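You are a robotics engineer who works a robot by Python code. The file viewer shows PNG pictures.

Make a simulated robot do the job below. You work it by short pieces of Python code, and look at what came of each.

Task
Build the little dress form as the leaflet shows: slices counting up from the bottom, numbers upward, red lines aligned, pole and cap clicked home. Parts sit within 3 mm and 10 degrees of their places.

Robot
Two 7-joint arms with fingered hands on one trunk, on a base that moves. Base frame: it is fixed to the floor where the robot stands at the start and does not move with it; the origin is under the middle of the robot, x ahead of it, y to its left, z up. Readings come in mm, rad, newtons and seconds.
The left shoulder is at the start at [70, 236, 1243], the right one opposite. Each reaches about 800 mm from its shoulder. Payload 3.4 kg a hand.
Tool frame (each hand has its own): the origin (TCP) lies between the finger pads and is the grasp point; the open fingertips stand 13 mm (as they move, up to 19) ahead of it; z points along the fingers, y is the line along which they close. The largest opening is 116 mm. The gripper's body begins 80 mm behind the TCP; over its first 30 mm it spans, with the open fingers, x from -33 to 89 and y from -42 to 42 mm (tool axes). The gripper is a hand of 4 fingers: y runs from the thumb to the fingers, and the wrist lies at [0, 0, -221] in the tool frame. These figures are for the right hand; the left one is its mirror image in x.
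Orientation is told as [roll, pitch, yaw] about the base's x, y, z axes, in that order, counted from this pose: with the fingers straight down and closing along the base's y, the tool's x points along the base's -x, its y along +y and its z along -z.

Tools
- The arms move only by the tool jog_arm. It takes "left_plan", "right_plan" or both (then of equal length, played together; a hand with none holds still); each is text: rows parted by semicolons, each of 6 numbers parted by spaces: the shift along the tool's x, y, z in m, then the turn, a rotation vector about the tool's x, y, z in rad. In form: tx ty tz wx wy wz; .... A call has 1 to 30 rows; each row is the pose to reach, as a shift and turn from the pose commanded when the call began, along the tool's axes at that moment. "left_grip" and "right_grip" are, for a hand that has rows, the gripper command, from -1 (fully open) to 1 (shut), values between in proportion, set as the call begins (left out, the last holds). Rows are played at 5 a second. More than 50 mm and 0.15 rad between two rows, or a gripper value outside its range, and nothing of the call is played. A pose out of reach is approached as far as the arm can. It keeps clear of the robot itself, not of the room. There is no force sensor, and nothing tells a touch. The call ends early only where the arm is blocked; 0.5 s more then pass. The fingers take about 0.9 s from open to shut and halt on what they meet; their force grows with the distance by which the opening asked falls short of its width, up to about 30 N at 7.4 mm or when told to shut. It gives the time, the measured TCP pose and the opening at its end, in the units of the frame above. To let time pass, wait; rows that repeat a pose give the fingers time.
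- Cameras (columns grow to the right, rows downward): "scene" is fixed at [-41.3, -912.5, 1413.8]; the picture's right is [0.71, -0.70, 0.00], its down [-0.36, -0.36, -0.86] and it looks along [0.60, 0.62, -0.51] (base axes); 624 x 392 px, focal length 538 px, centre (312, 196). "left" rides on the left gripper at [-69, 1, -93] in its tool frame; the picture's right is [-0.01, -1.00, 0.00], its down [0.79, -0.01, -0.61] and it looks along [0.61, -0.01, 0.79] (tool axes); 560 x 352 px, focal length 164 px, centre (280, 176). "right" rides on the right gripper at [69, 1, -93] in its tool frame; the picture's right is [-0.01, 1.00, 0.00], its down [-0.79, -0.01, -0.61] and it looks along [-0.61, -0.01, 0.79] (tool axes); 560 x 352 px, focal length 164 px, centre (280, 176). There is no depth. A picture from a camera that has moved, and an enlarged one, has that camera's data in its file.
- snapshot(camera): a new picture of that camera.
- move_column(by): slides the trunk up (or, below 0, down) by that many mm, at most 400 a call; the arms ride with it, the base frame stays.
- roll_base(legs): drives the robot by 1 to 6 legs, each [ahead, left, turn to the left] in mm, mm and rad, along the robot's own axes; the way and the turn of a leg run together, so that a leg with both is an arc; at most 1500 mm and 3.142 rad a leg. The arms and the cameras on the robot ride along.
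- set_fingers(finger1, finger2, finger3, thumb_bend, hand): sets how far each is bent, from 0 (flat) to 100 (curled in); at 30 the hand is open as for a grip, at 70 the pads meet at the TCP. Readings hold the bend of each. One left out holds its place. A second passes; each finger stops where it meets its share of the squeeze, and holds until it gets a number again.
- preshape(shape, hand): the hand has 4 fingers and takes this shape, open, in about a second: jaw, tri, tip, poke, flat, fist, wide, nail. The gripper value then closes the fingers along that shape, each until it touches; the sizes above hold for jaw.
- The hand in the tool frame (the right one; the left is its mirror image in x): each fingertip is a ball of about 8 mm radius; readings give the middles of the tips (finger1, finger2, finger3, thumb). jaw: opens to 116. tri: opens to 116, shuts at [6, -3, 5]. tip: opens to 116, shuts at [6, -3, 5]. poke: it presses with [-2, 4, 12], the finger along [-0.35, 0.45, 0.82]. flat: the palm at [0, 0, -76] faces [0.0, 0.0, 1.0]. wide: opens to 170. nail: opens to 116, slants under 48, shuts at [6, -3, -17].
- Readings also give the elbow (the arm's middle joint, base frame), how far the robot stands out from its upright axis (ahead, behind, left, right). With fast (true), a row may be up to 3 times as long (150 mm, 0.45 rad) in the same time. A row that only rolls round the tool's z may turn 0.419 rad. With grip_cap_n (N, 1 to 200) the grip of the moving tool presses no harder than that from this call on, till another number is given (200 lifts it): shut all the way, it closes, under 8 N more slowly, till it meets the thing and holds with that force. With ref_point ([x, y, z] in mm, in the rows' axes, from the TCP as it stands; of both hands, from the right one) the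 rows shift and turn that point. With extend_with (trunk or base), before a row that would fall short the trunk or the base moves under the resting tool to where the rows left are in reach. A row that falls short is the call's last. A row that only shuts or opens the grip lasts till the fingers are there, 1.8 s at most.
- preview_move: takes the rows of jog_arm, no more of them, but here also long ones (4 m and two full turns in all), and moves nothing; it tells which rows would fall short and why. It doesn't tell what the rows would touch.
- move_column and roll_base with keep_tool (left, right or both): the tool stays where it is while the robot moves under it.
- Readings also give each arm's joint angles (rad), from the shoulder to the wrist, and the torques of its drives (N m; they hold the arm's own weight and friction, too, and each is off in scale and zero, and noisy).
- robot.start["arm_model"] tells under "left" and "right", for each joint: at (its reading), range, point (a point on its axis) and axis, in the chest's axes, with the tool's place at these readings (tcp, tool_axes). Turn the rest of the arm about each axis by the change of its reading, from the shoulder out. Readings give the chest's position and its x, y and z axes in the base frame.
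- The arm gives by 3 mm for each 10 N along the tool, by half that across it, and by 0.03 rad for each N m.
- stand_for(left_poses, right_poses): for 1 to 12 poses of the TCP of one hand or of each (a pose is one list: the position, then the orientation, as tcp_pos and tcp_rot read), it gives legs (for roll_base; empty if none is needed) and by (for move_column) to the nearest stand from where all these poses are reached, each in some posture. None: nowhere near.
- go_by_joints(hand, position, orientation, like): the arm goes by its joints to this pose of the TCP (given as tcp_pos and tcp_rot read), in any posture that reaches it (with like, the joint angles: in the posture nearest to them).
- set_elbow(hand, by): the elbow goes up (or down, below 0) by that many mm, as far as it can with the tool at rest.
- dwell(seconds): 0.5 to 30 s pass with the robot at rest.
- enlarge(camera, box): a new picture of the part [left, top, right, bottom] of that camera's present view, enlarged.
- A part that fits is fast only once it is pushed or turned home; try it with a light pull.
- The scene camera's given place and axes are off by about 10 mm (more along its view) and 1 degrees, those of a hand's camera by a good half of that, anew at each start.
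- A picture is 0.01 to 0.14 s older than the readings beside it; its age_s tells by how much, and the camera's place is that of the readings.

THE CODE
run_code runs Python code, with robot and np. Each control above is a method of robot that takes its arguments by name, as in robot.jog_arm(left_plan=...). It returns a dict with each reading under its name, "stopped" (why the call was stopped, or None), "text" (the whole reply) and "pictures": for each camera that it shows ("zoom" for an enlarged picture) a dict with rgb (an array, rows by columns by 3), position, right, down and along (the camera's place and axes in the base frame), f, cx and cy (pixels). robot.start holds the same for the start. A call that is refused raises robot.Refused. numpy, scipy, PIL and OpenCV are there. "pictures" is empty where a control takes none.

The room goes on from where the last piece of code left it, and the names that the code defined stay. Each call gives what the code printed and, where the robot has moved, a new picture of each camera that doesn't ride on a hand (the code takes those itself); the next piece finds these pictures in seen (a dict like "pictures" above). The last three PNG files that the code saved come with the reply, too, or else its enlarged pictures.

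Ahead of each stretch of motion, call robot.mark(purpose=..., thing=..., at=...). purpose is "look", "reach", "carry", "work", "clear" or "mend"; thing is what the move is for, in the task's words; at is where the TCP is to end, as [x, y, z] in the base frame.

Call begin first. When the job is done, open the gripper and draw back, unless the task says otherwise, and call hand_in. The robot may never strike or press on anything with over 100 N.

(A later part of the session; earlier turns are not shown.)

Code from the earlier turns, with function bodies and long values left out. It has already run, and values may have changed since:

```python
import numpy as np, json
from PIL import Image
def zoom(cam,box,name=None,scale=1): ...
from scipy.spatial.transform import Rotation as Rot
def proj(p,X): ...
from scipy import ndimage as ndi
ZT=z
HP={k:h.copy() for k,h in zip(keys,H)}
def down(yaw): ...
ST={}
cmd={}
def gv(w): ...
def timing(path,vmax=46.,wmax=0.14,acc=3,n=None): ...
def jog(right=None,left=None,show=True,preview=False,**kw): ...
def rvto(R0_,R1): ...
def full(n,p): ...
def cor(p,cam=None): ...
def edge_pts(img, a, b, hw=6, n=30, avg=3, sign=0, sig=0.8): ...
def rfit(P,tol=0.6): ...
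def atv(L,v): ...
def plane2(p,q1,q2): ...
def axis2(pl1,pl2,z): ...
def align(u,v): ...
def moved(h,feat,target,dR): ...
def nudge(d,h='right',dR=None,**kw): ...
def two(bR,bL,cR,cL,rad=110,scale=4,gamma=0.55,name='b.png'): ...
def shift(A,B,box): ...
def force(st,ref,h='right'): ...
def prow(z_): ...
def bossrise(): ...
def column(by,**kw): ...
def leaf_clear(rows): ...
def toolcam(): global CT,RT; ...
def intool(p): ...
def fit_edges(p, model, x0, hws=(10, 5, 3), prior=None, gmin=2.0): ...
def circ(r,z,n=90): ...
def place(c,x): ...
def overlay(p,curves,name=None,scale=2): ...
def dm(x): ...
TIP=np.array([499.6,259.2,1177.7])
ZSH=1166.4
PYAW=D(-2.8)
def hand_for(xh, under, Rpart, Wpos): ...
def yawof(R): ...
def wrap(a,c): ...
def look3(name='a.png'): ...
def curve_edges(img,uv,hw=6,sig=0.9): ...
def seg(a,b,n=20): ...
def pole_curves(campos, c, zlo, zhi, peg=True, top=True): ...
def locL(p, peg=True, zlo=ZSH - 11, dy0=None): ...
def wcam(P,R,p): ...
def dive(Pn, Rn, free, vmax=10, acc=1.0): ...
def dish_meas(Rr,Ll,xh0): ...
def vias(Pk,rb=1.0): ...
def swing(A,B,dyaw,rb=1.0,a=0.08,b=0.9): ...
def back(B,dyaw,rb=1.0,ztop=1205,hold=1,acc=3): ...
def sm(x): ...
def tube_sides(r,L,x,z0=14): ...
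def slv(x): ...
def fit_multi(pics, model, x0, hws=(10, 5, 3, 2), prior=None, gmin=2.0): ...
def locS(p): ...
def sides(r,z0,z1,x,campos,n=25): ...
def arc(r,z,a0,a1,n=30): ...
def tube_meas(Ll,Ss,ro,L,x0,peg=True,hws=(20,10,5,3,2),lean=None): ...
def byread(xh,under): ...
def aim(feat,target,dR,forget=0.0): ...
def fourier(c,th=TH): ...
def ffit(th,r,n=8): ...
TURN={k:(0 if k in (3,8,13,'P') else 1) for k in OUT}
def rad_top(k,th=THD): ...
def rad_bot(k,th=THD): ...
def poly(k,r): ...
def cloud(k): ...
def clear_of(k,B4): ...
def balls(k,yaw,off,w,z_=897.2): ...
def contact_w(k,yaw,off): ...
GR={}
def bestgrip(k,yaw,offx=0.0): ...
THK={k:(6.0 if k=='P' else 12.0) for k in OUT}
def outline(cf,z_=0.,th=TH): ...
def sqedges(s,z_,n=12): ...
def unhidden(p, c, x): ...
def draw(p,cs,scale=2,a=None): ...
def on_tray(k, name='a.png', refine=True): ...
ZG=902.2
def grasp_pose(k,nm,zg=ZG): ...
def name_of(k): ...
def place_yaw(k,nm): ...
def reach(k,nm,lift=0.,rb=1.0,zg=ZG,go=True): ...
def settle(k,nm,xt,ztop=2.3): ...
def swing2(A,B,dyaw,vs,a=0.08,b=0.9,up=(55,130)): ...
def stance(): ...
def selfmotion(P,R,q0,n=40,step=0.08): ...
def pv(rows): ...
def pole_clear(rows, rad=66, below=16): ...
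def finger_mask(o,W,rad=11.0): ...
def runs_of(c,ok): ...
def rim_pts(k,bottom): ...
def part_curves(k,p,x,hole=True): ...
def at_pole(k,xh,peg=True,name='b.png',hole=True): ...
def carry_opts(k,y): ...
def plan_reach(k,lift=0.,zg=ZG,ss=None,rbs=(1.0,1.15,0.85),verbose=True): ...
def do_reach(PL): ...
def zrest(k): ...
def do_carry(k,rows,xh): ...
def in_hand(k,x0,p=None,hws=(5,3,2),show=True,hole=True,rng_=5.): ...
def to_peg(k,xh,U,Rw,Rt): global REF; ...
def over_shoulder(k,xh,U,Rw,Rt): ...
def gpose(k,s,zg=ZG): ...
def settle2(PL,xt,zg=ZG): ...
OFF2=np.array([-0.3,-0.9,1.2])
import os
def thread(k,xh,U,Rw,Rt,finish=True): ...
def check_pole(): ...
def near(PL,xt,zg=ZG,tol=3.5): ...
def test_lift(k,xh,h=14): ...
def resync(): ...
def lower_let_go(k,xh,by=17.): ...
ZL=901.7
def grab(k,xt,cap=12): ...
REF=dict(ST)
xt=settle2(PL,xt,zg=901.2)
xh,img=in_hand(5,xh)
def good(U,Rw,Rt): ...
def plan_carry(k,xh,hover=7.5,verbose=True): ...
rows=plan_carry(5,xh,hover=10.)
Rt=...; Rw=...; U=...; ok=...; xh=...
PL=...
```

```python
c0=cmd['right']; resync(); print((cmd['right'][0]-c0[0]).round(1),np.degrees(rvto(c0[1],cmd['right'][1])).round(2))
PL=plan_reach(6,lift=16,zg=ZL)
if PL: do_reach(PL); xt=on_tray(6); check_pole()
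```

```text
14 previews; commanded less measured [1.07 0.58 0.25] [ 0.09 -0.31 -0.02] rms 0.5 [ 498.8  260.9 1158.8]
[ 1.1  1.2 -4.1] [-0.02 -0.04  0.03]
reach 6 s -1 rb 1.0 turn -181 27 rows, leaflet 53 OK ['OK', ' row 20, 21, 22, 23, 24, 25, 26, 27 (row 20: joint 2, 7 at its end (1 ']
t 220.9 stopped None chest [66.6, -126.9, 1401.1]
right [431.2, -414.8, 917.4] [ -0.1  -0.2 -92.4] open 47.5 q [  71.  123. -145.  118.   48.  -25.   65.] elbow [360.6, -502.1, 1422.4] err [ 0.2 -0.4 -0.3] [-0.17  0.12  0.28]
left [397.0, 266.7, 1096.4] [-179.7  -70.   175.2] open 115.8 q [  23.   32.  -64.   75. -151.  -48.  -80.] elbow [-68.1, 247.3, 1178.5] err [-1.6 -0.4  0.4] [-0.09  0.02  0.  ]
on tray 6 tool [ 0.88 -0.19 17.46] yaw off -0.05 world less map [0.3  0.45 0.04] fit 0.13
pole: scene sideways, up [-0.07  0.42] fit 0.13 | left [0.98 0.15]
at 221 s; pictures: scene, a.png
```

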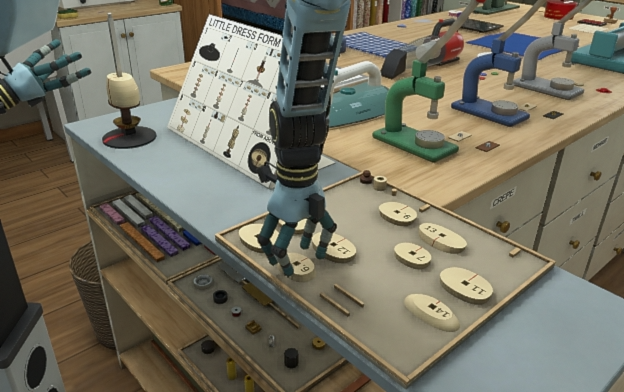

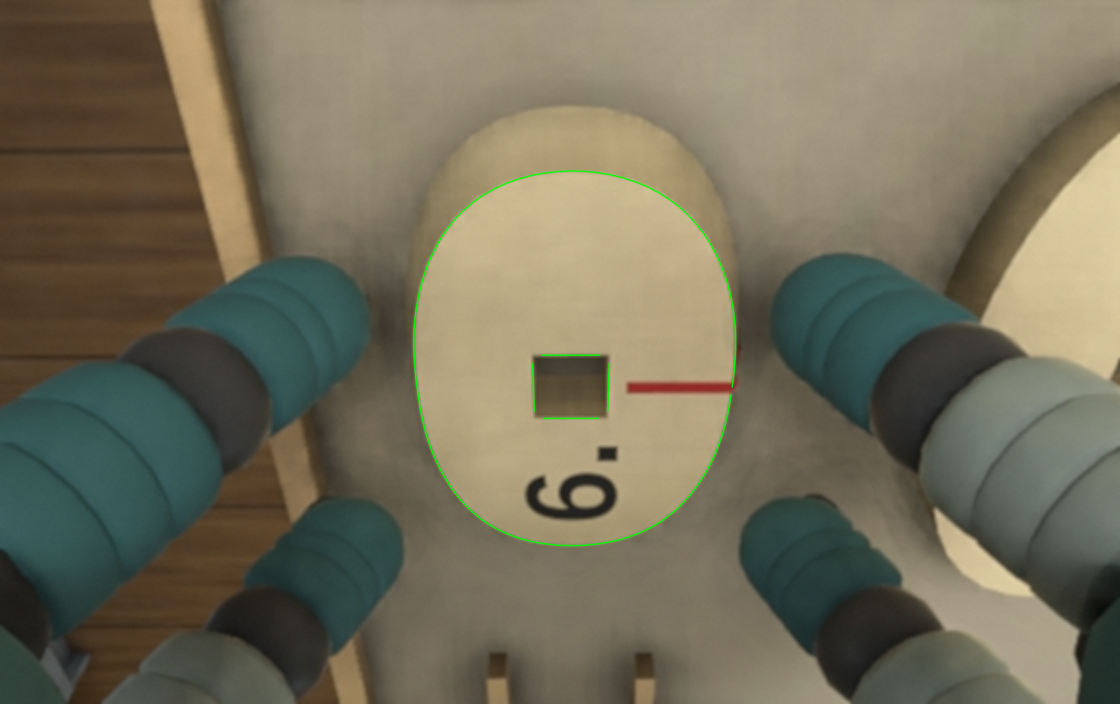

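```python
xt=settle2(PL,xt,zg=ZL-0.3); rows=None
if xt[2]<2.6 and abs(xt[0])<2.5: xh=grab(6,xt,8); os.remove('a.png'); rows=plan_carry(6,xh,hover=9)
```

```text
settle by [  0.1   0.9 -16. ]
t 222.0 stopped None chest [66.4, -127.3, 1397.6]
right [431.1, -413.3, 902.9] [  0.   -0.2 -92.4] open 47.5 q [  67.  116. -146.  116.   40.  -21.   79.] elbow [392.2, -491.7, 1414.3] err [0.  0.3 1.2] [-0.17  0.01  0.28]
left [397.2, 266.9, 1096.3] [-179.7  -70.   175.2] open 115.8 q [  23.   32.  -63.   76. -151.  -47.  -80.] elbow [-67.8, 250.8, 1176.4] err [-1.4 -0.2  0.3] [-0.09  0.02  0.  ]
on tray 6 tool [-1.35 -0.53  1.85] yaw off -0.05 world less map [-0.19 -0.22  1.16] fit 0.14
opening 35.8 of 41.0 [[18.5, 26.0, 4.7], [-18.6, 27.4, 5.4], [-19.1, -25.8, 5.6], [18.4, -24.6, 3.8]] [  67.  116. -146.  116.   40.  -21.   79.]
in hand 6 [-1.36 -0.23  1.87] tilt [ 0.44 -0.01] yaw -89.47 fit 0.13
carry 6 turn 180 rb 1.0 28 rows, leaflet 56 pole 25 OK
at 223 s; pictures: scene, c.png
```

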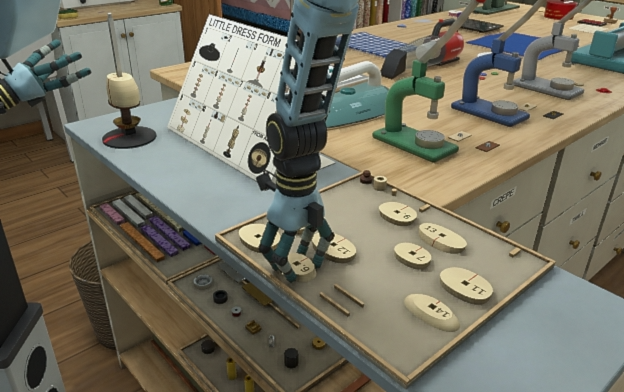

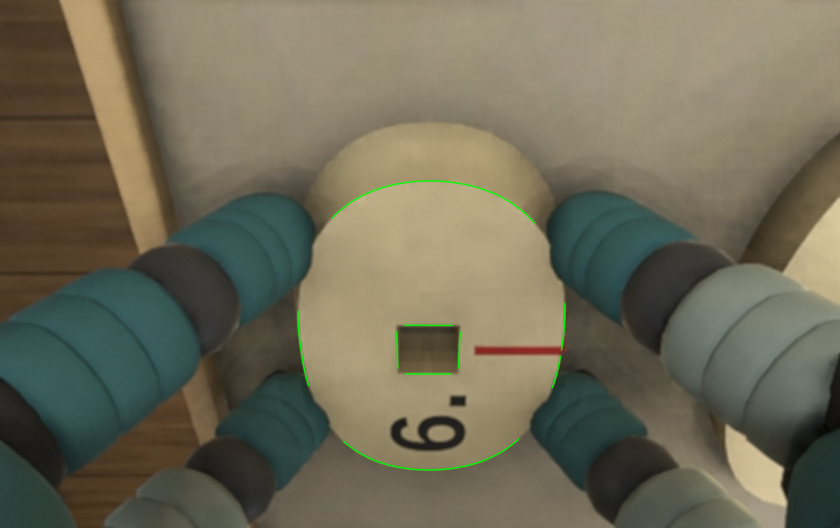

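```python
xh,U,Rw,Rt=do_carry(6,rows,xh); ok=False
if good(U,Rw,Rt): ok,xh,U,Rw,Rt=thread(6,xh,U,Rw,Rt)
if ok: PL=plan_reach(7,lift=0,zg=ZL+0.5)
```

```text
t 230.2 stopped None chest [66.6, -122.3, 1395.8]
right [501.8, 258.8, 1200.5] [-0.2 -0.3 87.7] open 35.4 q [ 86.   7. -76.  54.  78. -98. -86.] elbow [476.9, -47.5, 1385.0] err [2.2 0.1 1.1] [-0.11 -0.23 -0.01]
left [397.1, 268.0, 1093.9] [-179.7  -70.   175.1] open 115.8 q [  22.   32.  -63.   76. -151.  -47.  -81.] elbow [-70.6, 249.0, 1177.1] err [-1.5  0.9 -2.1] [-0.11 -0.03 -0.  ]
in hand 6 [-1.91 -0.38  4.79] tilt [0.15 1.22] yaw -89.59 fit 0.17
underside less tip [1.8  0.95 7.94] less readings [-0.68 -0.57  1.92] turn needed deg [ 0.06 -0.97 -0.13] fit 0.15 0.17 left cam [-0.85 -0.12]
t 231.1 stopped None chest [66.7, -122.3, 1396.1]
right [497.1, 258.0, 1182.3] [-1.  -0.4 87.7] open 34.1 q [ 85.   8. -79.  56.  79. -96. -85.] elbow [478.9, -50.0, 1379.9] err [-0.5  0.2  0.2] [-0.14 -0.01  0.05]
left [397.2, 268.1, 1093.8] [-179.7  -70.   175.1] open 115.8 q [  22.   32.  -63.   76. -151.  -47.  -81.] elbow [-72.3, 250.3, 1175.1] err [-1.4  1.  -2.2] [-0.11 -0.03 -0.  ]
in hand 6 [-2.02 -0.23  5.05] tilt [-0.86  1.14] yaw -89.68 fit 0.18
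underside less tip [  0.61  -0.81 -11.09] less readings [ 2.77 -1.42  1.34] turn needed deg [ 1.11 -0.19 10.98] fit 0.17 0.23 left cam [-0.77 -2.56]
in hand 6 [-1.96 -0.5   4.98] tilt [-0.94  0.92] yaw -89.65 fit 0.09
force [-2.8  0.9 -1.2] tcp [498.2, 259.5, 1177.0] err [1.2 0.9 1.1]
threaded
force [-3.   0.4 -0.8] tcp [498.1, 258.7, 1159.1] opening 34.1
reach 7 s -1 rb 1.0 turn -180 27 rows, leaflet 47 OK ['OK', ' row 20, 21, 22, 23, 24, 25, 26, 27 (row 20: joint 2, 7 at its end (1 ']
at 234 s; pictures: scene, d.png
```

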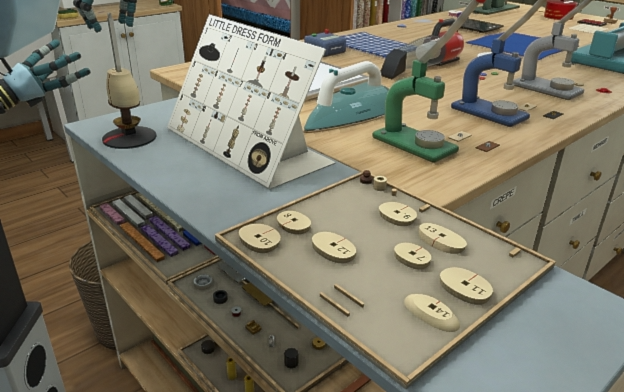

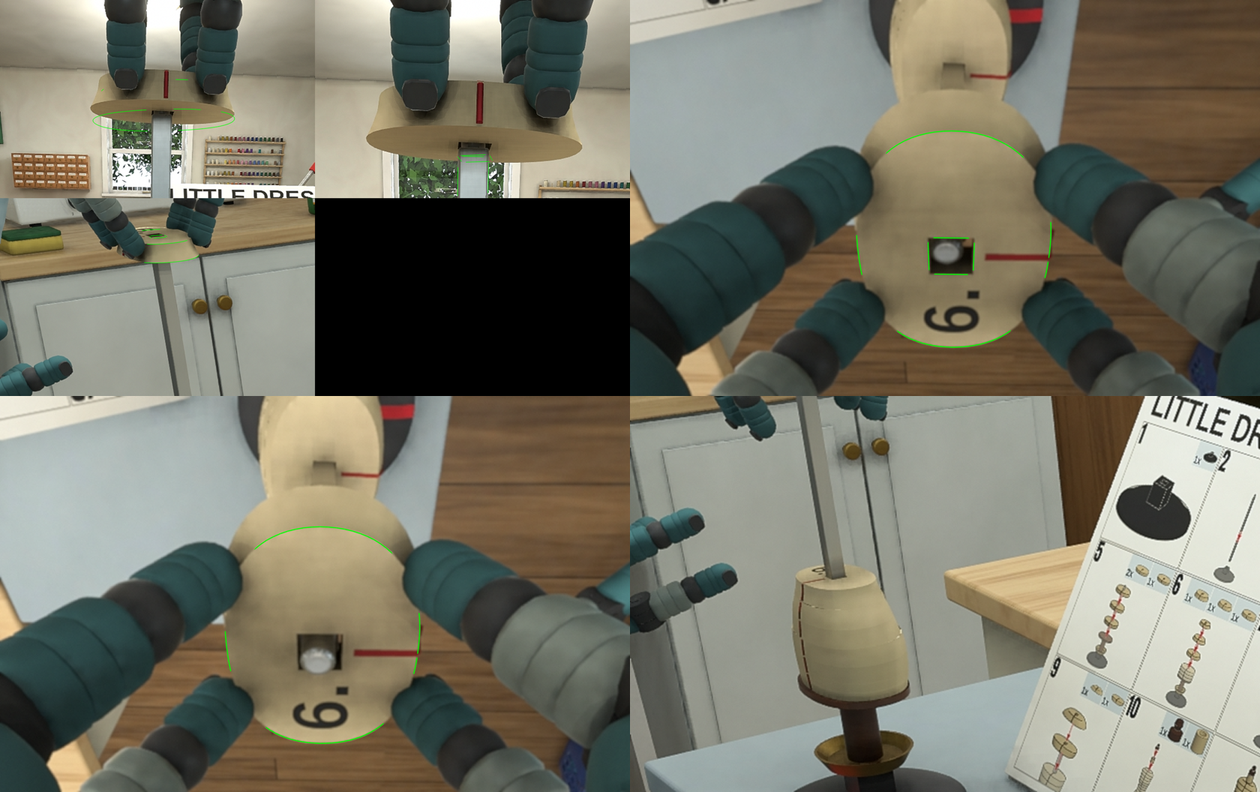

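```python
DL=np.zeros(2)
def locL(p,peg=True,zlo=ZSH-11,dy0=None):
    global DL
    p=cor(p,'left'); cs=pole_curves(p['position'],TIP[:2],zlo,ZSH-2,peg); best=None
    g=ndi.gaussian_gradient_magnitude(p['rgb'].astype(float).mean(2),1.0); allc=np.vstack(cs)
    for dy in (np.arange(-2.5,2.6,0.15) if peg else DL[0]+np.arange(-1.2,1.21,0.15)):
        for dz in (np.arange(-2.4,2.5,0.2) if peg else [DL[1]]):
            uv=proj(p,allc+[0,dy,dz])-0.5; s=np.minimum(ndi.map_coordinates(g,uv.T[::-1],order=1),12).sum()
            if best is None or s>best[0]: best=(s,dy,dz)
    x,e=fit_edges(p,lambda x:[c+[0,x[0],x[1]] for c in cs],best[1:],(2.5,2),prior=None if peg else (lambda x:[(x[1]-best[2])*6]))
    if peg: DL=x.copy()
    return dict(p,position=p['position']-[0,x[0],x[1]]),x,e,cs
_at=at_pole
def at_pole(k,xh,peg=True,name='b.png',hole=True):
    U,Rw,Rt=_at(k,xh,peg,name,hole)
    if np.degrees(np.linalg.norm(rvto(byread(xh,[0,0,0])[1],Rw)))>2.5: raise RuntimeError('camera fit and readings disagree')
    return U,Rw,Rt
VB=np.array([0.,-1.2,1.3])
def fetch(k,cap,zg=ZL,hover=8.):
    global PL,xt,xh,rows
    rows=None; PL=plan_reach(k,lift=16,zg=zg)
    if not PL: return
    do_reach(PL); xt=on_tray(k); check_pole(); xt=settle2(PL,xt,zg=zg)
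    if xt[2]<3 and abs(xt[0])<2.8: xh=grab(k,xt,cap); os.remove('a.png'); rows=plan_carry(k,xh,hover=hover)
def deliver(k):
    global xh,U,Rw,Rt,ok
    xh,U,Rw,Rt=do_carry(k,rows,xh); ok=False
    if good(U,Rw,Rt): ok,xh,U,Rw,Rt=thread(k,xh,U,Rw,Rt)
fetch(7,10,zg=902.2,hover=7)
```

```text
reach 7 s -1 rb 1.0 turn -180 27 rows, leaflet 48 OK ['OK', ' row 20, 21, 22, 23, 24, 25, 26, 27 (row 20: joint 2, 7 at its end (1 ']
t 241.0 stopped None chest [66.8, -126.5, 1398.7]
right [587.2, -521.0, 920.5] [ -0.1  -0.1 -92.7] open 53.2 q [  93.  117. -144.   77.  104.  -40.    3.] elbow [387.3, -492.9, 1370.6] err [-2.2  3.6  2.3] [-0.05  0.12 -0.  ]
left [398.5, 265.0, 1095.7] [-179.9  -70.   175.3] open 115.8 q [  23.   32.  -63.   75. -151.  -48.  -80.] elbow [-68.2, 248.1, 1177.4] err [-0.1 -2.1 -0.3] [-0.05  0.02  0.06]
on tray 7 tool [-1.84  1.01 19.77] yaw off -0.1 world less map [-0.73  1.65  0.83] fit 0.11
pole: scene sideways, up [-0.09  0.41] fit 0.13 | left [-0.6  1.2]
settle by [  1.5  -1.9 -17.5]
t 242.3 stopped None chest [65.2, -127.5, 1397.9]
right [590.6, -526.7, 901.0] [  0.    0.1 -92.7] open 53.2 q [ 112.  126. -147.   72.   89.  -50.    2.] elbow [358.0, -494.1, 1323.1] err [-0.4 -0.1  0.3] [ 0.06 -0.   -0.  ]
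left [398.0, 265.2, 1095.7] [-179.9  -70.   175.3] open 115.8 q [  23.   32.  -63.   76. -151.  -47.  -80.] elbow [-72.4, 248.7, 1174.7] err [-0.6 -1.9 -0.3] [-0.05  0.02  0.06]
on tray 7 tool [ 1.5  -2.11  1.31] yaw off -0.07 world less map [-0.25 -0.55 -0.21] fit 0.11
opening 35.0 of 40.75 [[19.2, 27.9, 5.4], [-19.5, 25.8, 4.7], [-18.3, -25.5, 4.8], [18.7, -24.9, 5.6]] [ 112.  126. -147.   72.   89.  -50.    2.]
in hand 7 [0.84 0.21 1.33] tilt [ 0.33 -0.04] yaw -86.24 fit 0.13
carry 7 turn 184 rb 1.0 29 rows, leaflet 50 pole 24 OK
at 244 s; pictures: scene, c.png
```

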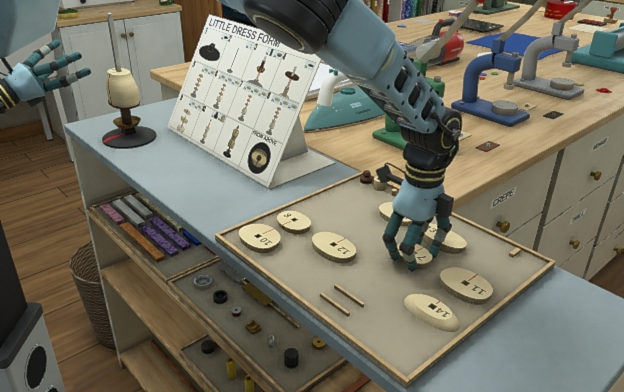

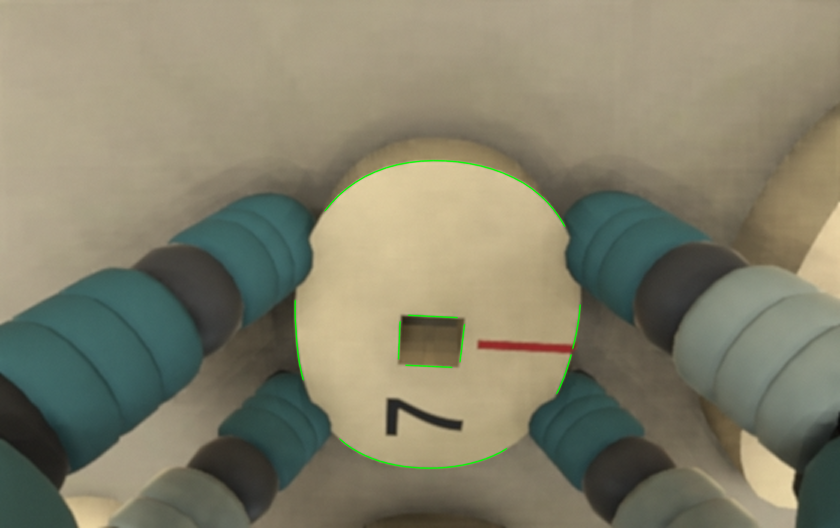

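```python
deliver(7)
```

```text
t 250.8 stopped None chest [67.2, -123.2, 1395.7]
right [501.1, 258.8, 1197.1] [ 0.  -0.5 90.9] open 34.9 q [ 91.   8. -86.  54.  88. -93. -89.] elbow [482.7, -51.4, 1402.8] err [ 1.  -2.1  0.3] [ 0.13 -0.04 -0.09]
left [396.8, 268.1, 1094.3] [-179.6  -70.   175.2] open 115.8 q [  23.   32.  -63.   77. -151.  -47.  -81.] elbow [-72.4, 249.1, 1176.2] err [-1.8  1.  -1.7] [-0.13  0.03  0.11]
in hand 7 [0.6  0.17 0.75] tilt [-0.    0.43] yaw -86.52 fit 0.19
underside less tip [ 0.94 -1.74  7.97] less readings [-0.31 -0.77  1.32] turn needed deg [-0.16 -0.45 -0.23] fit 0.25 0.2 left cam [-1.16  0.68]
t 251.9 stopped None chest [67.4, -123.8, 1397.4]
right [497.9, 262.2, 1180.6] [-0.2  0.  90.8] open 35.6 q [ 90.   7. -89.  52.  89. -91. -89.] elbow [473.5, -46.5, 1399.8] err [-1.2 -0.5  1.1] [-0.17  0.23  0.08]
left [396.8, 268.2, 1094.3] [-179.6  -70.   175.2] open 115.8 q [  23.   32.  -63.   76. -151.  -47.  -81.] elbow [-71.7, 250.3, 1174.5] err [-1.8  1.1 -1.7] [-0.13  0.03  0.11]
in hand 7 [0.53 0.23 0.73] tilt [-0.39  0.21] yaw -86.5 fit 0.21
underside less tip [-1.33  1.04 -8.32] less readings [ 0.57 -1.45  1.51] turn needed deg [-0.11  0.11  0.21] fit 0.27 0.17 left cam [-1.11  0.33]
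in hand 7 [0.42 0.46 0.56] tilt [-0.08 -0.01] yaw -87.07 fit 0.1
force [ 1.2 -0.3 -0.5] tcp [500.3, 260.9, 1170.7] err [-0.1 -0.8  0.1]
threaded
force [0.1 0.9 0.3] tcp [499.5, 261.4, 1152.6] opening 35.6
at 256 s; pictures: scene, d.png
```

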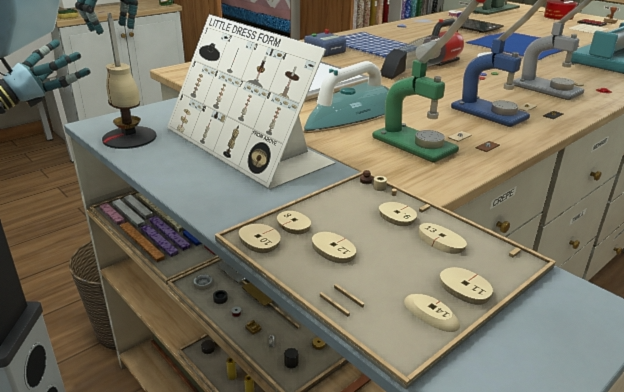

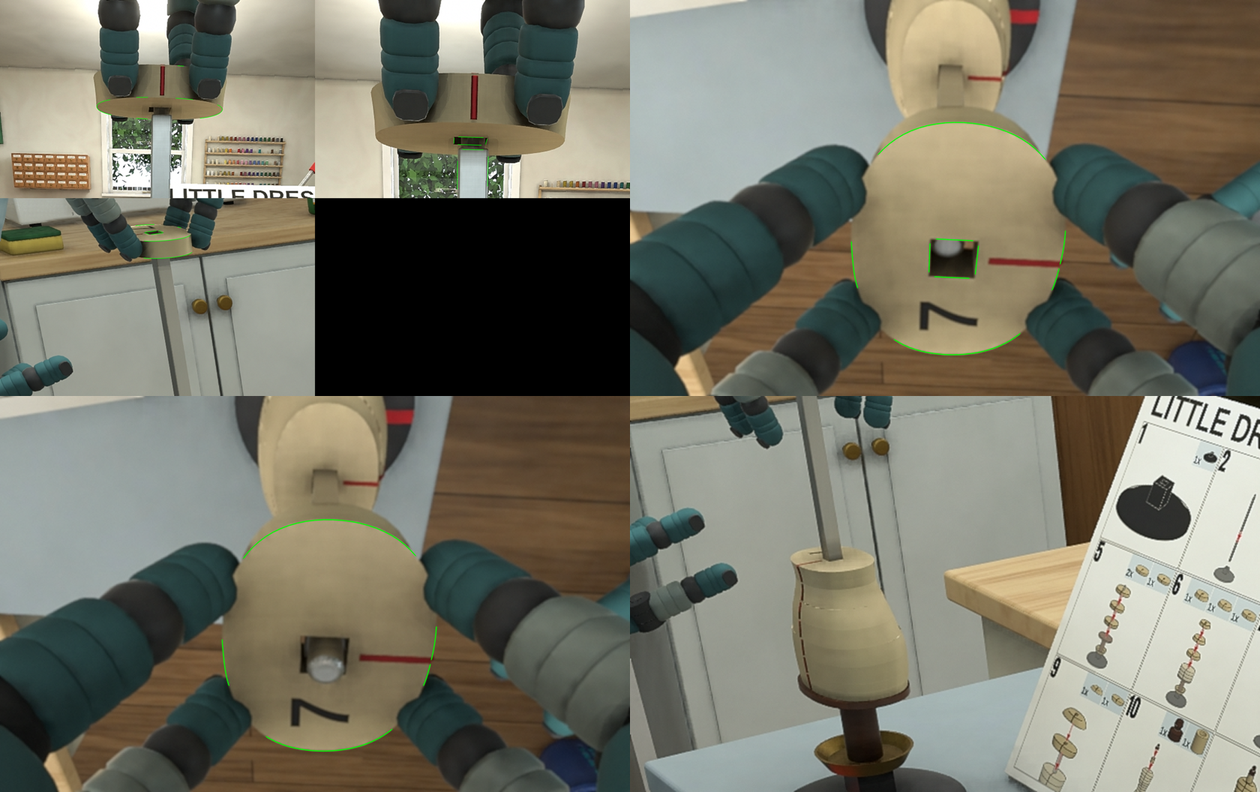

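```python
def to_peg(k,xh,U,Rw,Rt):
    global REF
    Pn,Rn=moved('right',U,np.r_[TIP[:2]+np.clip(0.35*(U-TIP)[:2],-1,1),ZSH+2.3],Rt@Rw.T)
    r=jog(dive(Pn,Rn,max(2.5,U[2]-TIP[2]-0.5),vmax=10),show=False); REF=dict(ST)
    if r['stopped']: raise RuntimeError('stopped')
    xh,img=in_hand(k,xh); Image.fromarray(img).save('a.png')
    return (xh,)+at_pole(k,xh,peg=False)
def settle2(PL,xt,zg=ZG):
    k=PL['k']; G,R,w,y=gpose(k,PL['s'],zg); want=R.T@(np.r_[HP[k][:2],ZT]-G); P,Rc=cmd['right']; Pn=P+Rc@(xt[:3]-want)
    Pn=Pn+0.35*(G-Pn); print('settle by',(Pn-P).round(1))
    robot.mark(purpose='reach',thing=name_of(k),at=[float(v) for v in Pn.round()])
    jog(dive(Pn,Rc,4,vmax=8),show=False); return on_tray(k)
fetch(8,10,zg=902.2,hover=6.5)
```

```text
reach 8 s -1 rb 1.0 turn -183 27 rows, leaflet 50 OK ['OK']
t 261.7 stopped None chest [66.1, -127.4, 1401.3]
right [519.3, -318.7, 914.7] [ -0.1  -0.1 -92.5] open 55.0 q [  73.  104. -134.  114.   59.  -35.   74.] elbow [444.2, -463.2, 1396.6] err [ 3.6 -2.9 -3.5] [-0.11  0.12  0.22]
left [397.7, 266.2, 1094.4] [-179.8  -70.   175.4] open 115.8 q [  23.   32.  -64.   75. -151.  -48.  -81.] elbow [-71.5, 248.6, 1180.7] err [-0.9 -0.9 -1.6] [-0.07  0.02  0.18]
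on tray 8 tool [ 2.66 -1.66 16.3 ] yaw off -0.35 world less map [ 0.75 -0.09 -1.5 ] fit 0.15
pole: scene sideways, up [-0.09  0.43] fit 0.14 | left [0.11 0.81]
settle by [ -1.8   1.8 -14.7]
on tray 8 tool [-1.72  2.6   2.77] yaw off -0.37 world less map [-0.44 -0.12  1.23] fit 0.17
opening 40.2 of 45.0 [[18.7, 27.3, 4.5], [-19.4, 28.2, 3.6], [-19.0, -28.0, 3.7], [18.7, -27.1, 4.3]] [  70.   99. -135.  113.   56.  -32.   80.]
in hand 8 [-1.32  1.54  2.01] tilt [ 0.46 -0.55] yaw -88.68 fit 0.13
carry 8 turn 1 rb 1.0 21 rows, leaflet 55 pole 27 OK
at 265 s; pictures: scene, c.png
```

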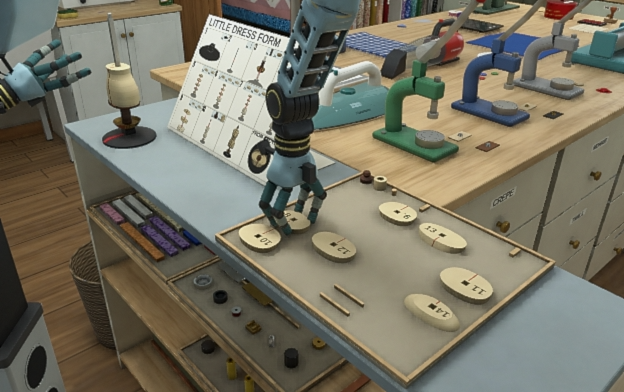

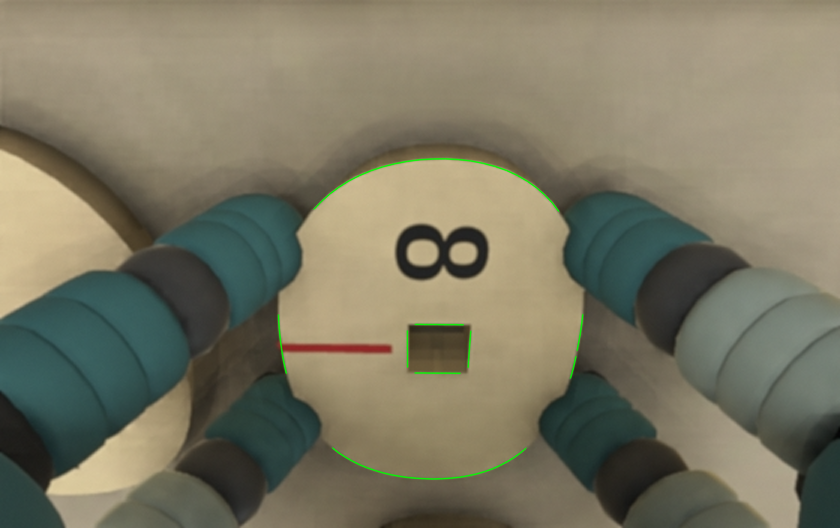

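```python
deliver(8)
```

```text
t 270.7 stopped None chest [66.2, -123.4, 1397.7]
right [498.8, 260.5, 1199.0] [  0.5  -0.5 -91.5] open 39.9 q [ 87.   6. -77.  52.  79. -98.  93.] elbow [472.9, -44.0, 1386.9] err [ 0.4 -1.   2. ] [-0.05  0.04 -0.02]
left [396.9, 268.0, 1095.0] [-179.6  -70.   175.2] open 115.8 q [  23.   32.  -64.   76. -150.  -47.  -81.] elbow [-72.5, 247.3, 1178.4] err [-1.7  0.9 -1. ] [-0.13 -0.03  0.11]
in hand 8 [-1.31  1.56  1.79] tilt [-0.16 -0.72] yaw -88.53 fit 0.14
underside less tip [ 1.03 -0.41  9.42] less readings [ 0.31 -0.25  1.88] turn needed deg [ 0.42 -0.11 -0.32] fit 0.24 0.19 left cam [-0.93 -0.2 ]
in hand 8 [-1.29  1.57  1.74] tilt [-0.11 -0.71] yaw -88.61 fit 0.18
underside less tip [-0.31  0.56 -9.68] less readings [0.31 0.49 2.33] turn needed deg [-0.11  0.19  0.68] fit 0.11 0.22 left cam [-1.85 -0.5 ]
in hand 8 [-1.28  1.49  1.65] tilt [-0.07 -0.75] yaw -88.75 fit 0.1
force [ 0.7 -0.1 -0.2] tcp [497.7, 261.0, 1172.9] err [-0.3 -0.1  1.9]
threaded
force [ 1.5 -0.1 -0.4] tcp [498.4, 261.2, 1153.7] opening 39.9
at 275 s; pictures: scene, d.png
```

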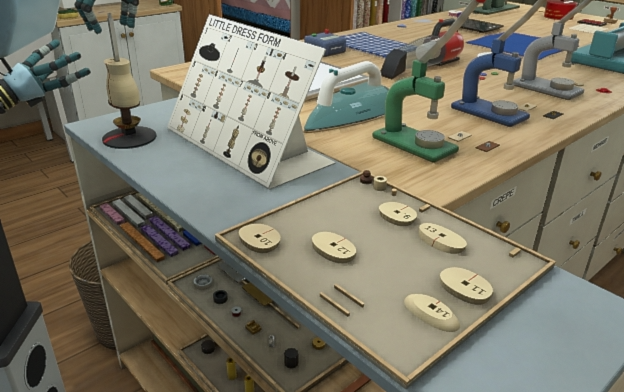

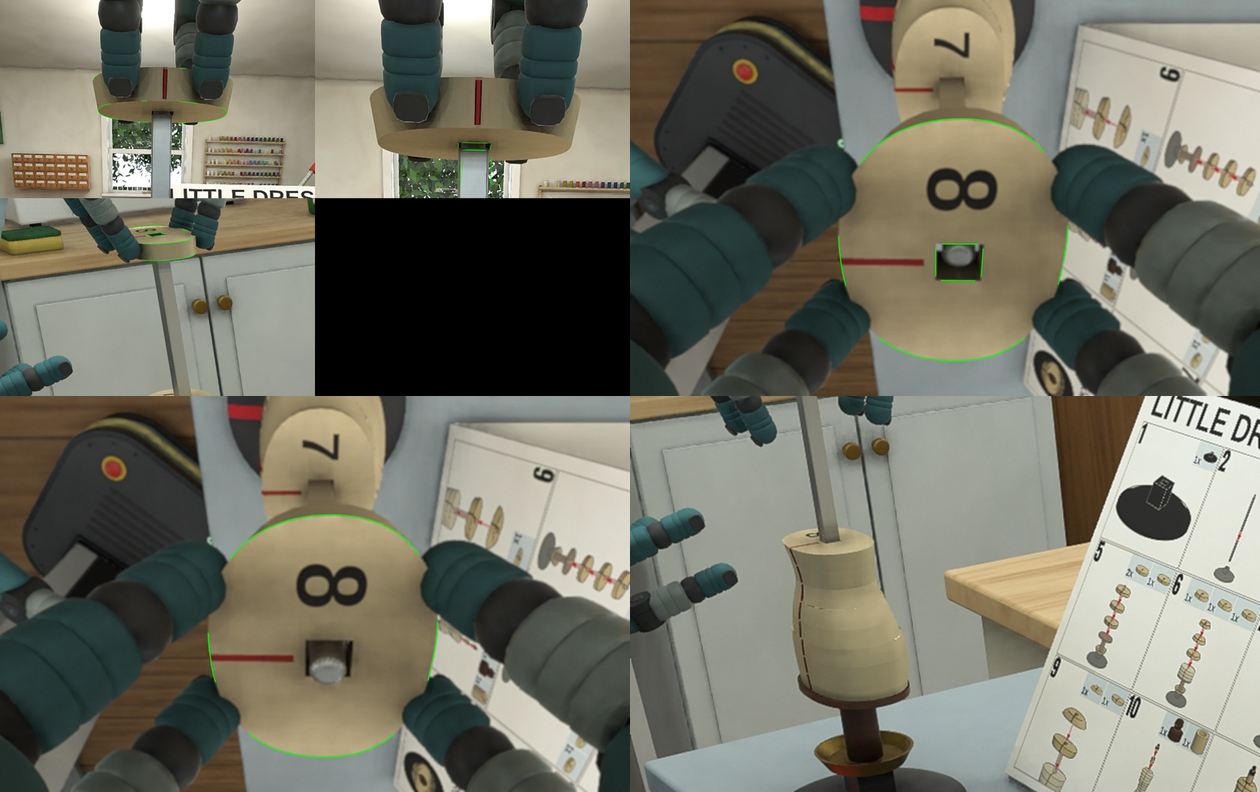

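```python
def locL(p,peg=True,zlo=ZSH-11,dy0=None):
    global DL
    p=cor(p,'left'); best=None
    if peg: q=p; cs=pole_curves(p['position'],TIP[:2],zlo,ZSH-2,True)
    else: q=cor(zoom('left',[235,72,328.33,130.67]),'left'); cs=pole_curves(p['position'],TIP[:2],ZSH-26,ZSH-9,False,False)
    g=ndi.gaussian_gradient_magnitude(q['rgb'].astype(float).mean(2),1.0); allc=np.vstack(cs)
    for dy in (np.arange(-2.5,2.6,0.15) if peg else DL[0]+np.arange(-0.75,0.8,0.15)):
        for dz in (np.arange(-2.4,2.5,0.2) if peg else [DL[1]]):
            uv=proj(q,allc+[0,dy,dz])-0.5; s=np.minimum(ndi.map_coordinates(g,uv.T[::-1],order=1),12).sum()
            if best is None or s>best[0]: best=(s,dy,dz)
    x,e=fit_edges(q,lambda x:[c+[0,x[0],x[1]] for c in cs],best[1:],(2.5,2),prior=None if peg else (lambda x:[(x[1]-best[2])*6]))
    if peg: DL=x.copy()
    return dict(p,position=p['position']-[0,x[0],x[1]]),x,e,cs
def settle2(PL,xt,zg=ZG):
    k=PL['k']; G,R,w,y=gpose(k,PL['s'],zg); want=R.T@(np.r_[HP[k][:2],ZT]-G); P,Rc=cmd['right']; Pn=P+Rc@(xt[:3]-want)
    Pn=Pn+0.55*(G-Pn); print('settle by',(Pn-P).round(1))
    robot.mark(purpose='reach',thing=name_of(k),at=[float(v) for v in Pn.round()])
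    jog(dive(Pn,Rc,4,vmax=8),show=False); return on_tray(k)
fetch(9,10,zg=902.2,hover=6.5)
```

```text
reach 9 s -1 rb 1.0 turn -1 23 rows, leaflet 53 OK ['OK', ' row 17, 18, 19, 20, 21, 22, 23, 24, 25 (row 17: joint 7 at its end (1']
t 280.9 stopped None chest [67.3, -126.2, 1399.3]
right [678.0, -422.8, 919.9] [ -0.2  -0.1 -92.8] open 57.7 q [  65.   92. -125.   70.  120.  -37.   11.] elbow [483.5, -425.4, 1380.5] err [-0.   3.3  1.7] [-0.1   0.23 -0.12]
left [397.9, 266.6, 1094.5] [-179.9  -70.   175.3] open 115.8 q [  23.   32.  -64.   76. -150.  -48.  -81.] elbow [-70.7, 251.9, 1180.2] err [-0.7 -0.5 -1.5] [-0.05 -0.04  0.06]
on tray 9 tool [-3.08 -3.66 20.11] yaw off -0.25 world less map [-1.04  0.22 -0.09] fit 0.18
pole: scene sideways, up [-0.09  0.44] fit 0.13 | left [-0.76  0.57]
settle by [ -0.4  -1.4 -16.8]
on tray 9 tool [-0.95 -2.36  3.27] yaw off -0.18 world less map [ 0.52  0.31 -0.46] fit 0.18
at 282 s; pictures: scene, a.png
```

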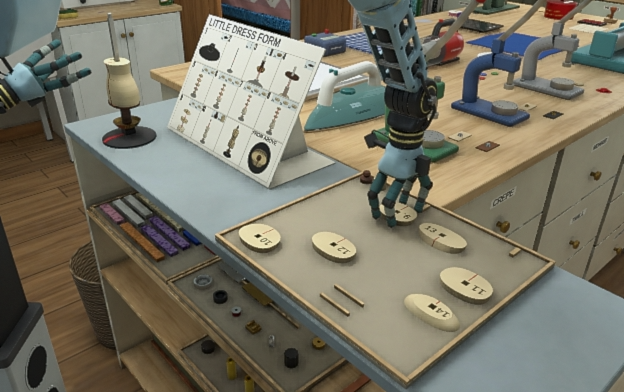

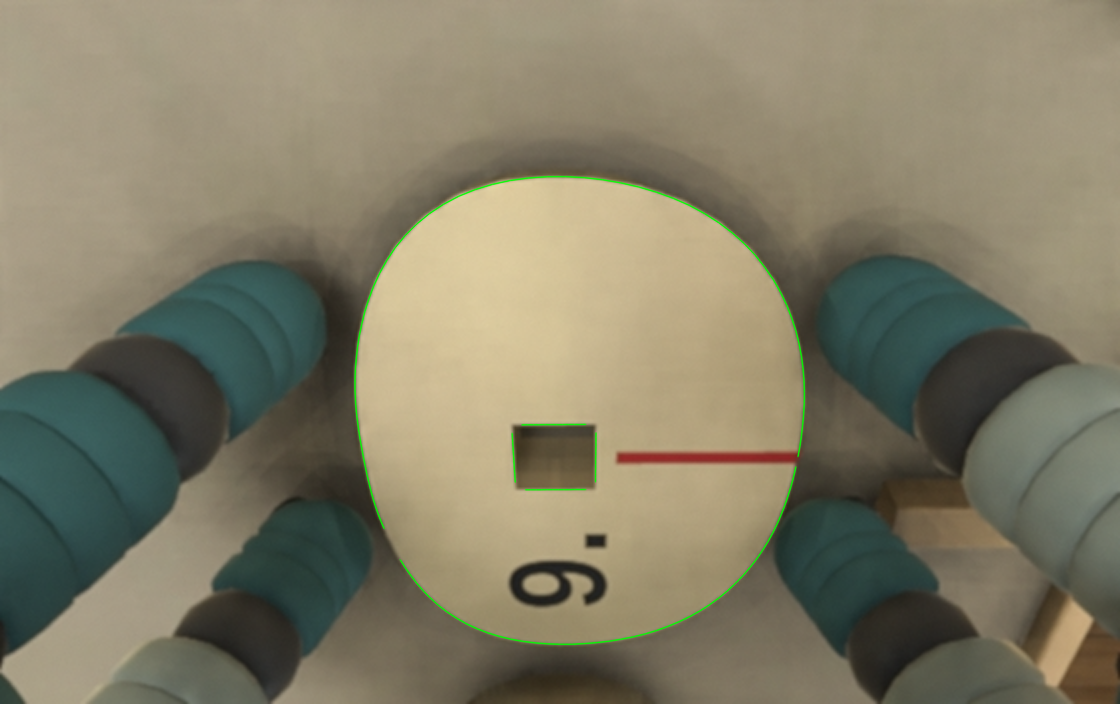

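```python
def grab(k,xt,cap=12,ztop=2.2):
    P,R=cmd['right']; dz=float(np.clip(xt[2]-ztop,0,2.5)); Pn=P-[0,0,dz]
    robot.mark(purpose='reach',thing=name_of(k),at=[float(v) for v in Pn.round()])
    r=jog([(Pn,R)]*(2 if dz<0.01 else 4),right_grip=1.0,grip_cap_n=cap,show=False); print('opening',ST['right_opening'],'of',GR[k,'short'][3],ST['right_fingertips'],np.degrees(ST['right_joint angles']).round())
    xh,img=in_hand(k,xt-[0,0,dz,0,0,0]); Image.fromarray(img).save('c.png'); return xh
xh=grab(9,xt,10); rows=plan_carry(9,xh,hover=6.5)
```

```text
opening 45.6 of 50.75 [[19.3, 31.1, 3.7], [-18.9, 31.5, 3.9], [-19.1, -29.8, 3.3], [18.9, -29.3, 3.7]] [  62.   88. -127.   67.  129.  -33.    6.]
in hand 9 [-0.98 -2.37  0.31] tilt [0.37 1.46] yaw -89.42 fit 0.17
carry 9 turn 180 rb 1.0 28 rows, leaflet 52 pole 23 OK
at 283 s; pictures: scene, c.png
```

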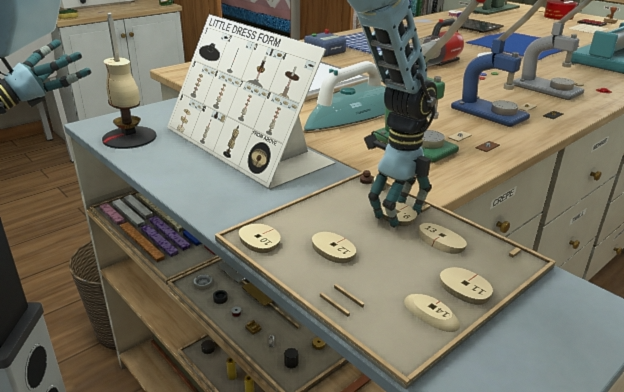

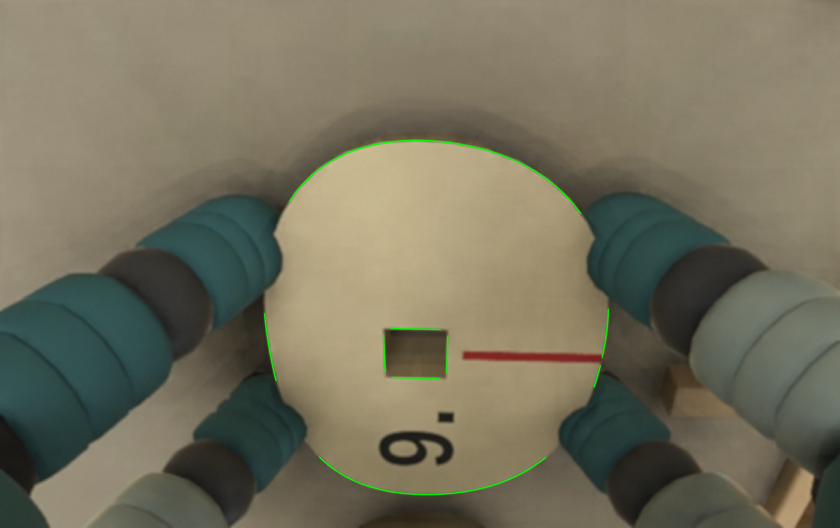

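```python
deliver(9)
if ok: PL=plan_reach(10,lift=16,zg=902.6)
```

```text
t 290.0 stopped None chest [65.5, -123.9, 1400.9]
right [498.8, 259.0, 1195.4] [-1.4 -0.1 87.9] open 44.6 q [ 85.   7. -76.  55.  76. -98. -85.] elbow [477.3, -48.2, 1380.5] err [ 1.3 -0.2  0.2] [-0.31  0.1   0.11]
left [397.6, 268.7, 1095.0] [-179.6  -70.   175.1] open 115.8 q [  23.   32.  -64.   75. -150.  -48.  -81.] elbow [-71.9, 247.3, 1177.4] err [-1.   1.6 -1. ] [-0.13  0.03  0.05]
in hand 9 [-1.34 -2.32 -0.65] tilt [0.9  3.05] yaw -88.73 fit 0.18
underside less tip [ 0.69 -0.5   6.96] less readings [-0.57 -1.39  0.54] turn needed deg [ 0.79 -1.36  0.42] fit 0.17 0.21 left cam [0.04 0.38]
in hand 9 [-1.37 -2.34 -0.59] tilt [0.82 3.15] yaw -88.59 fit 0.23
underside less tip [ 0.32  0.17 -8.76] less readings [ 0.41 -2.27  2.01] turn needed deg [-0.26 -0.19  0.25] fit 0.28 0.28 left cam [0.19 0.38]
in hand 9 [-1.33 -2.33 -0.71] tilt [0.97 2.96] yaw -88.91 fit 0.11
force [-0.9  0.3 -0.1] tcp [496.6, 259.9, 1171.3] err [0.1 0.7 0.6]
threaded
force [-0.7  0.4  0.4] tcp [497.3, 260.5, 1154.1] opening 44.7
reach 10 s -1 rb 1.0 turn -181 27 rows, leaflet 58 OK ['OK', ' row 19, 20, 21, 22, 23, 24, 25 (row 19: joint 7 at its end (1 is at t']
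at 294 s; pictures: scene, d.png
```

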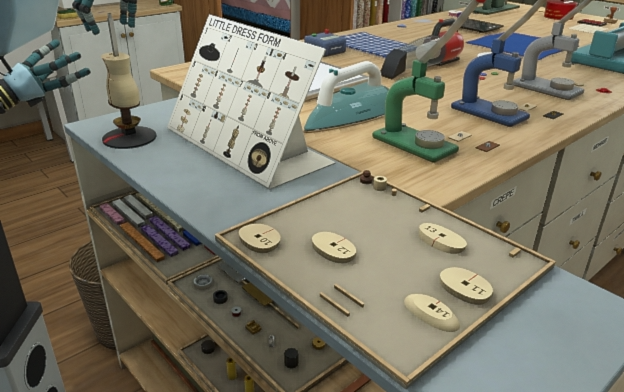

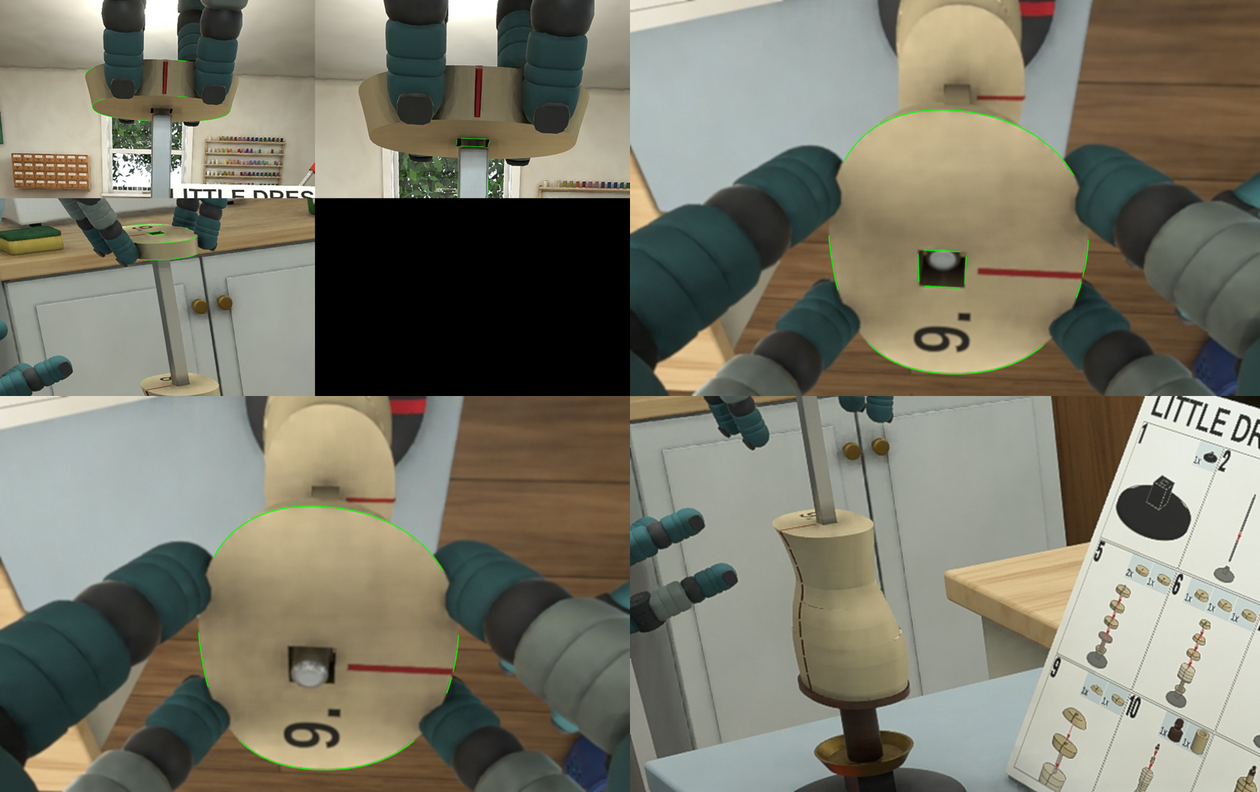

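```python
do_reach(PL); xt=on_tray(10); check_pole(); print(gpose(10,-1,902.6)[0])
```

```text
t 301.2 stopped None chest [66.1, -127.2, 1398.3]
right [439.3, -312.8, 919.3] [ -0.1  -0.2 -92.8] open 59.5 q [  64.  105. -136.  127.   34.  -35.   98.] elbow [436.3, -469.1, 1405.3] err [-0.2 -0.6  0.7] [-0.17  0.07 -0.06]
left [396.9, 266.9, 1094.8] [-179.7  -70.   175.2] open 115.8 q [  23.   32.  -64.   75. -150.  -48.  -81.] elbow [-73.7, 249.3, 1182.0] err [-1.7 -0.2 -1.2] [-0.09  0.02  0.06]
on tray 10 tool [ 0.01 -4.05 19.47] yaw off -0.2 world less map [-0.31 -0.64 -0.07] fit 0.15
pole: scene sideways, up [-0.09  0.42] fit 0.13 | left [-0.17 -0.45]
[ 439.536 -312.216  902.6  ]
at 301 s; pictures: scene, a.png
```

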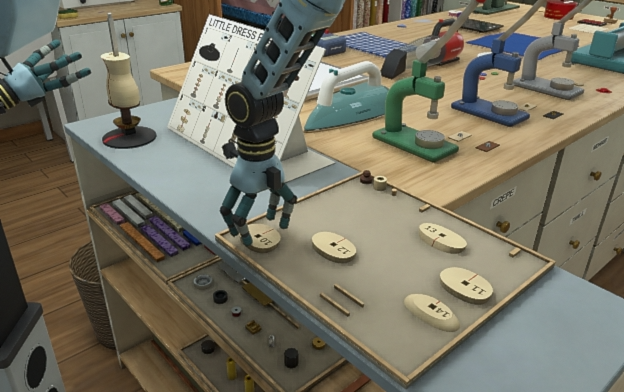

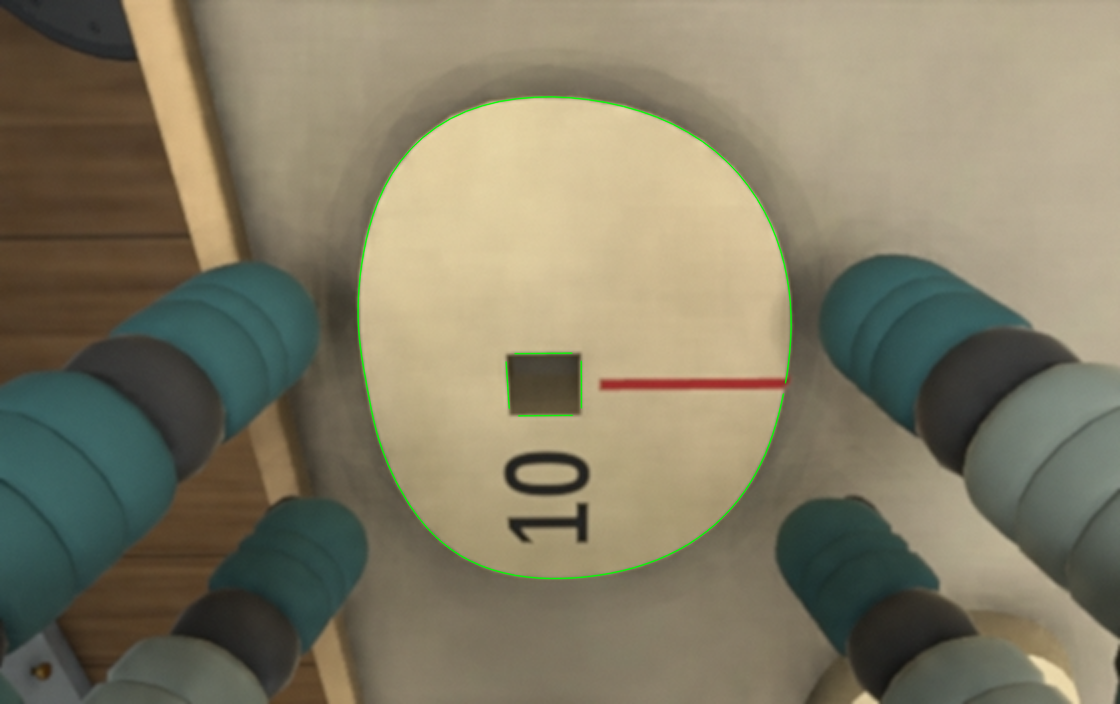

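```python
xt=settle2(PL,xt,zg=902.3); rows=None
if xt[2]<4.5 and abs(xt[0])<3: xh=grab(10,xt,10,ztop=2.6); os.remove('a.png'); rows=plan_carry(10,xh,hover=6.5)
```

```text
settle by [ -0.   -0.  -16.6]
on tray 10 tool [ 0.39 -3.29  2.25] yaw off -0.22 world less map [-1.12 -0.35 -0.05] fit 0.2
opening 50.8 of 55.5 [[19.1, 33.2, 4.2], [-18.9, 33.3, 4.0], [-18.8, -31.8, 4.2], [17.5, -33.0, 4.6]] [  65.  100. -139.  123.   30.  -33.  106.]
in hand 10 [ 0.06 -3.81  0.88] tilt [0.37 0.29] yaw -90.66 fit 0.16
carry 10 turn 179 rb 1.0 28 rows, leaflet 59 pole 23 OK
at 304 s; pictures: scene, c.png
```

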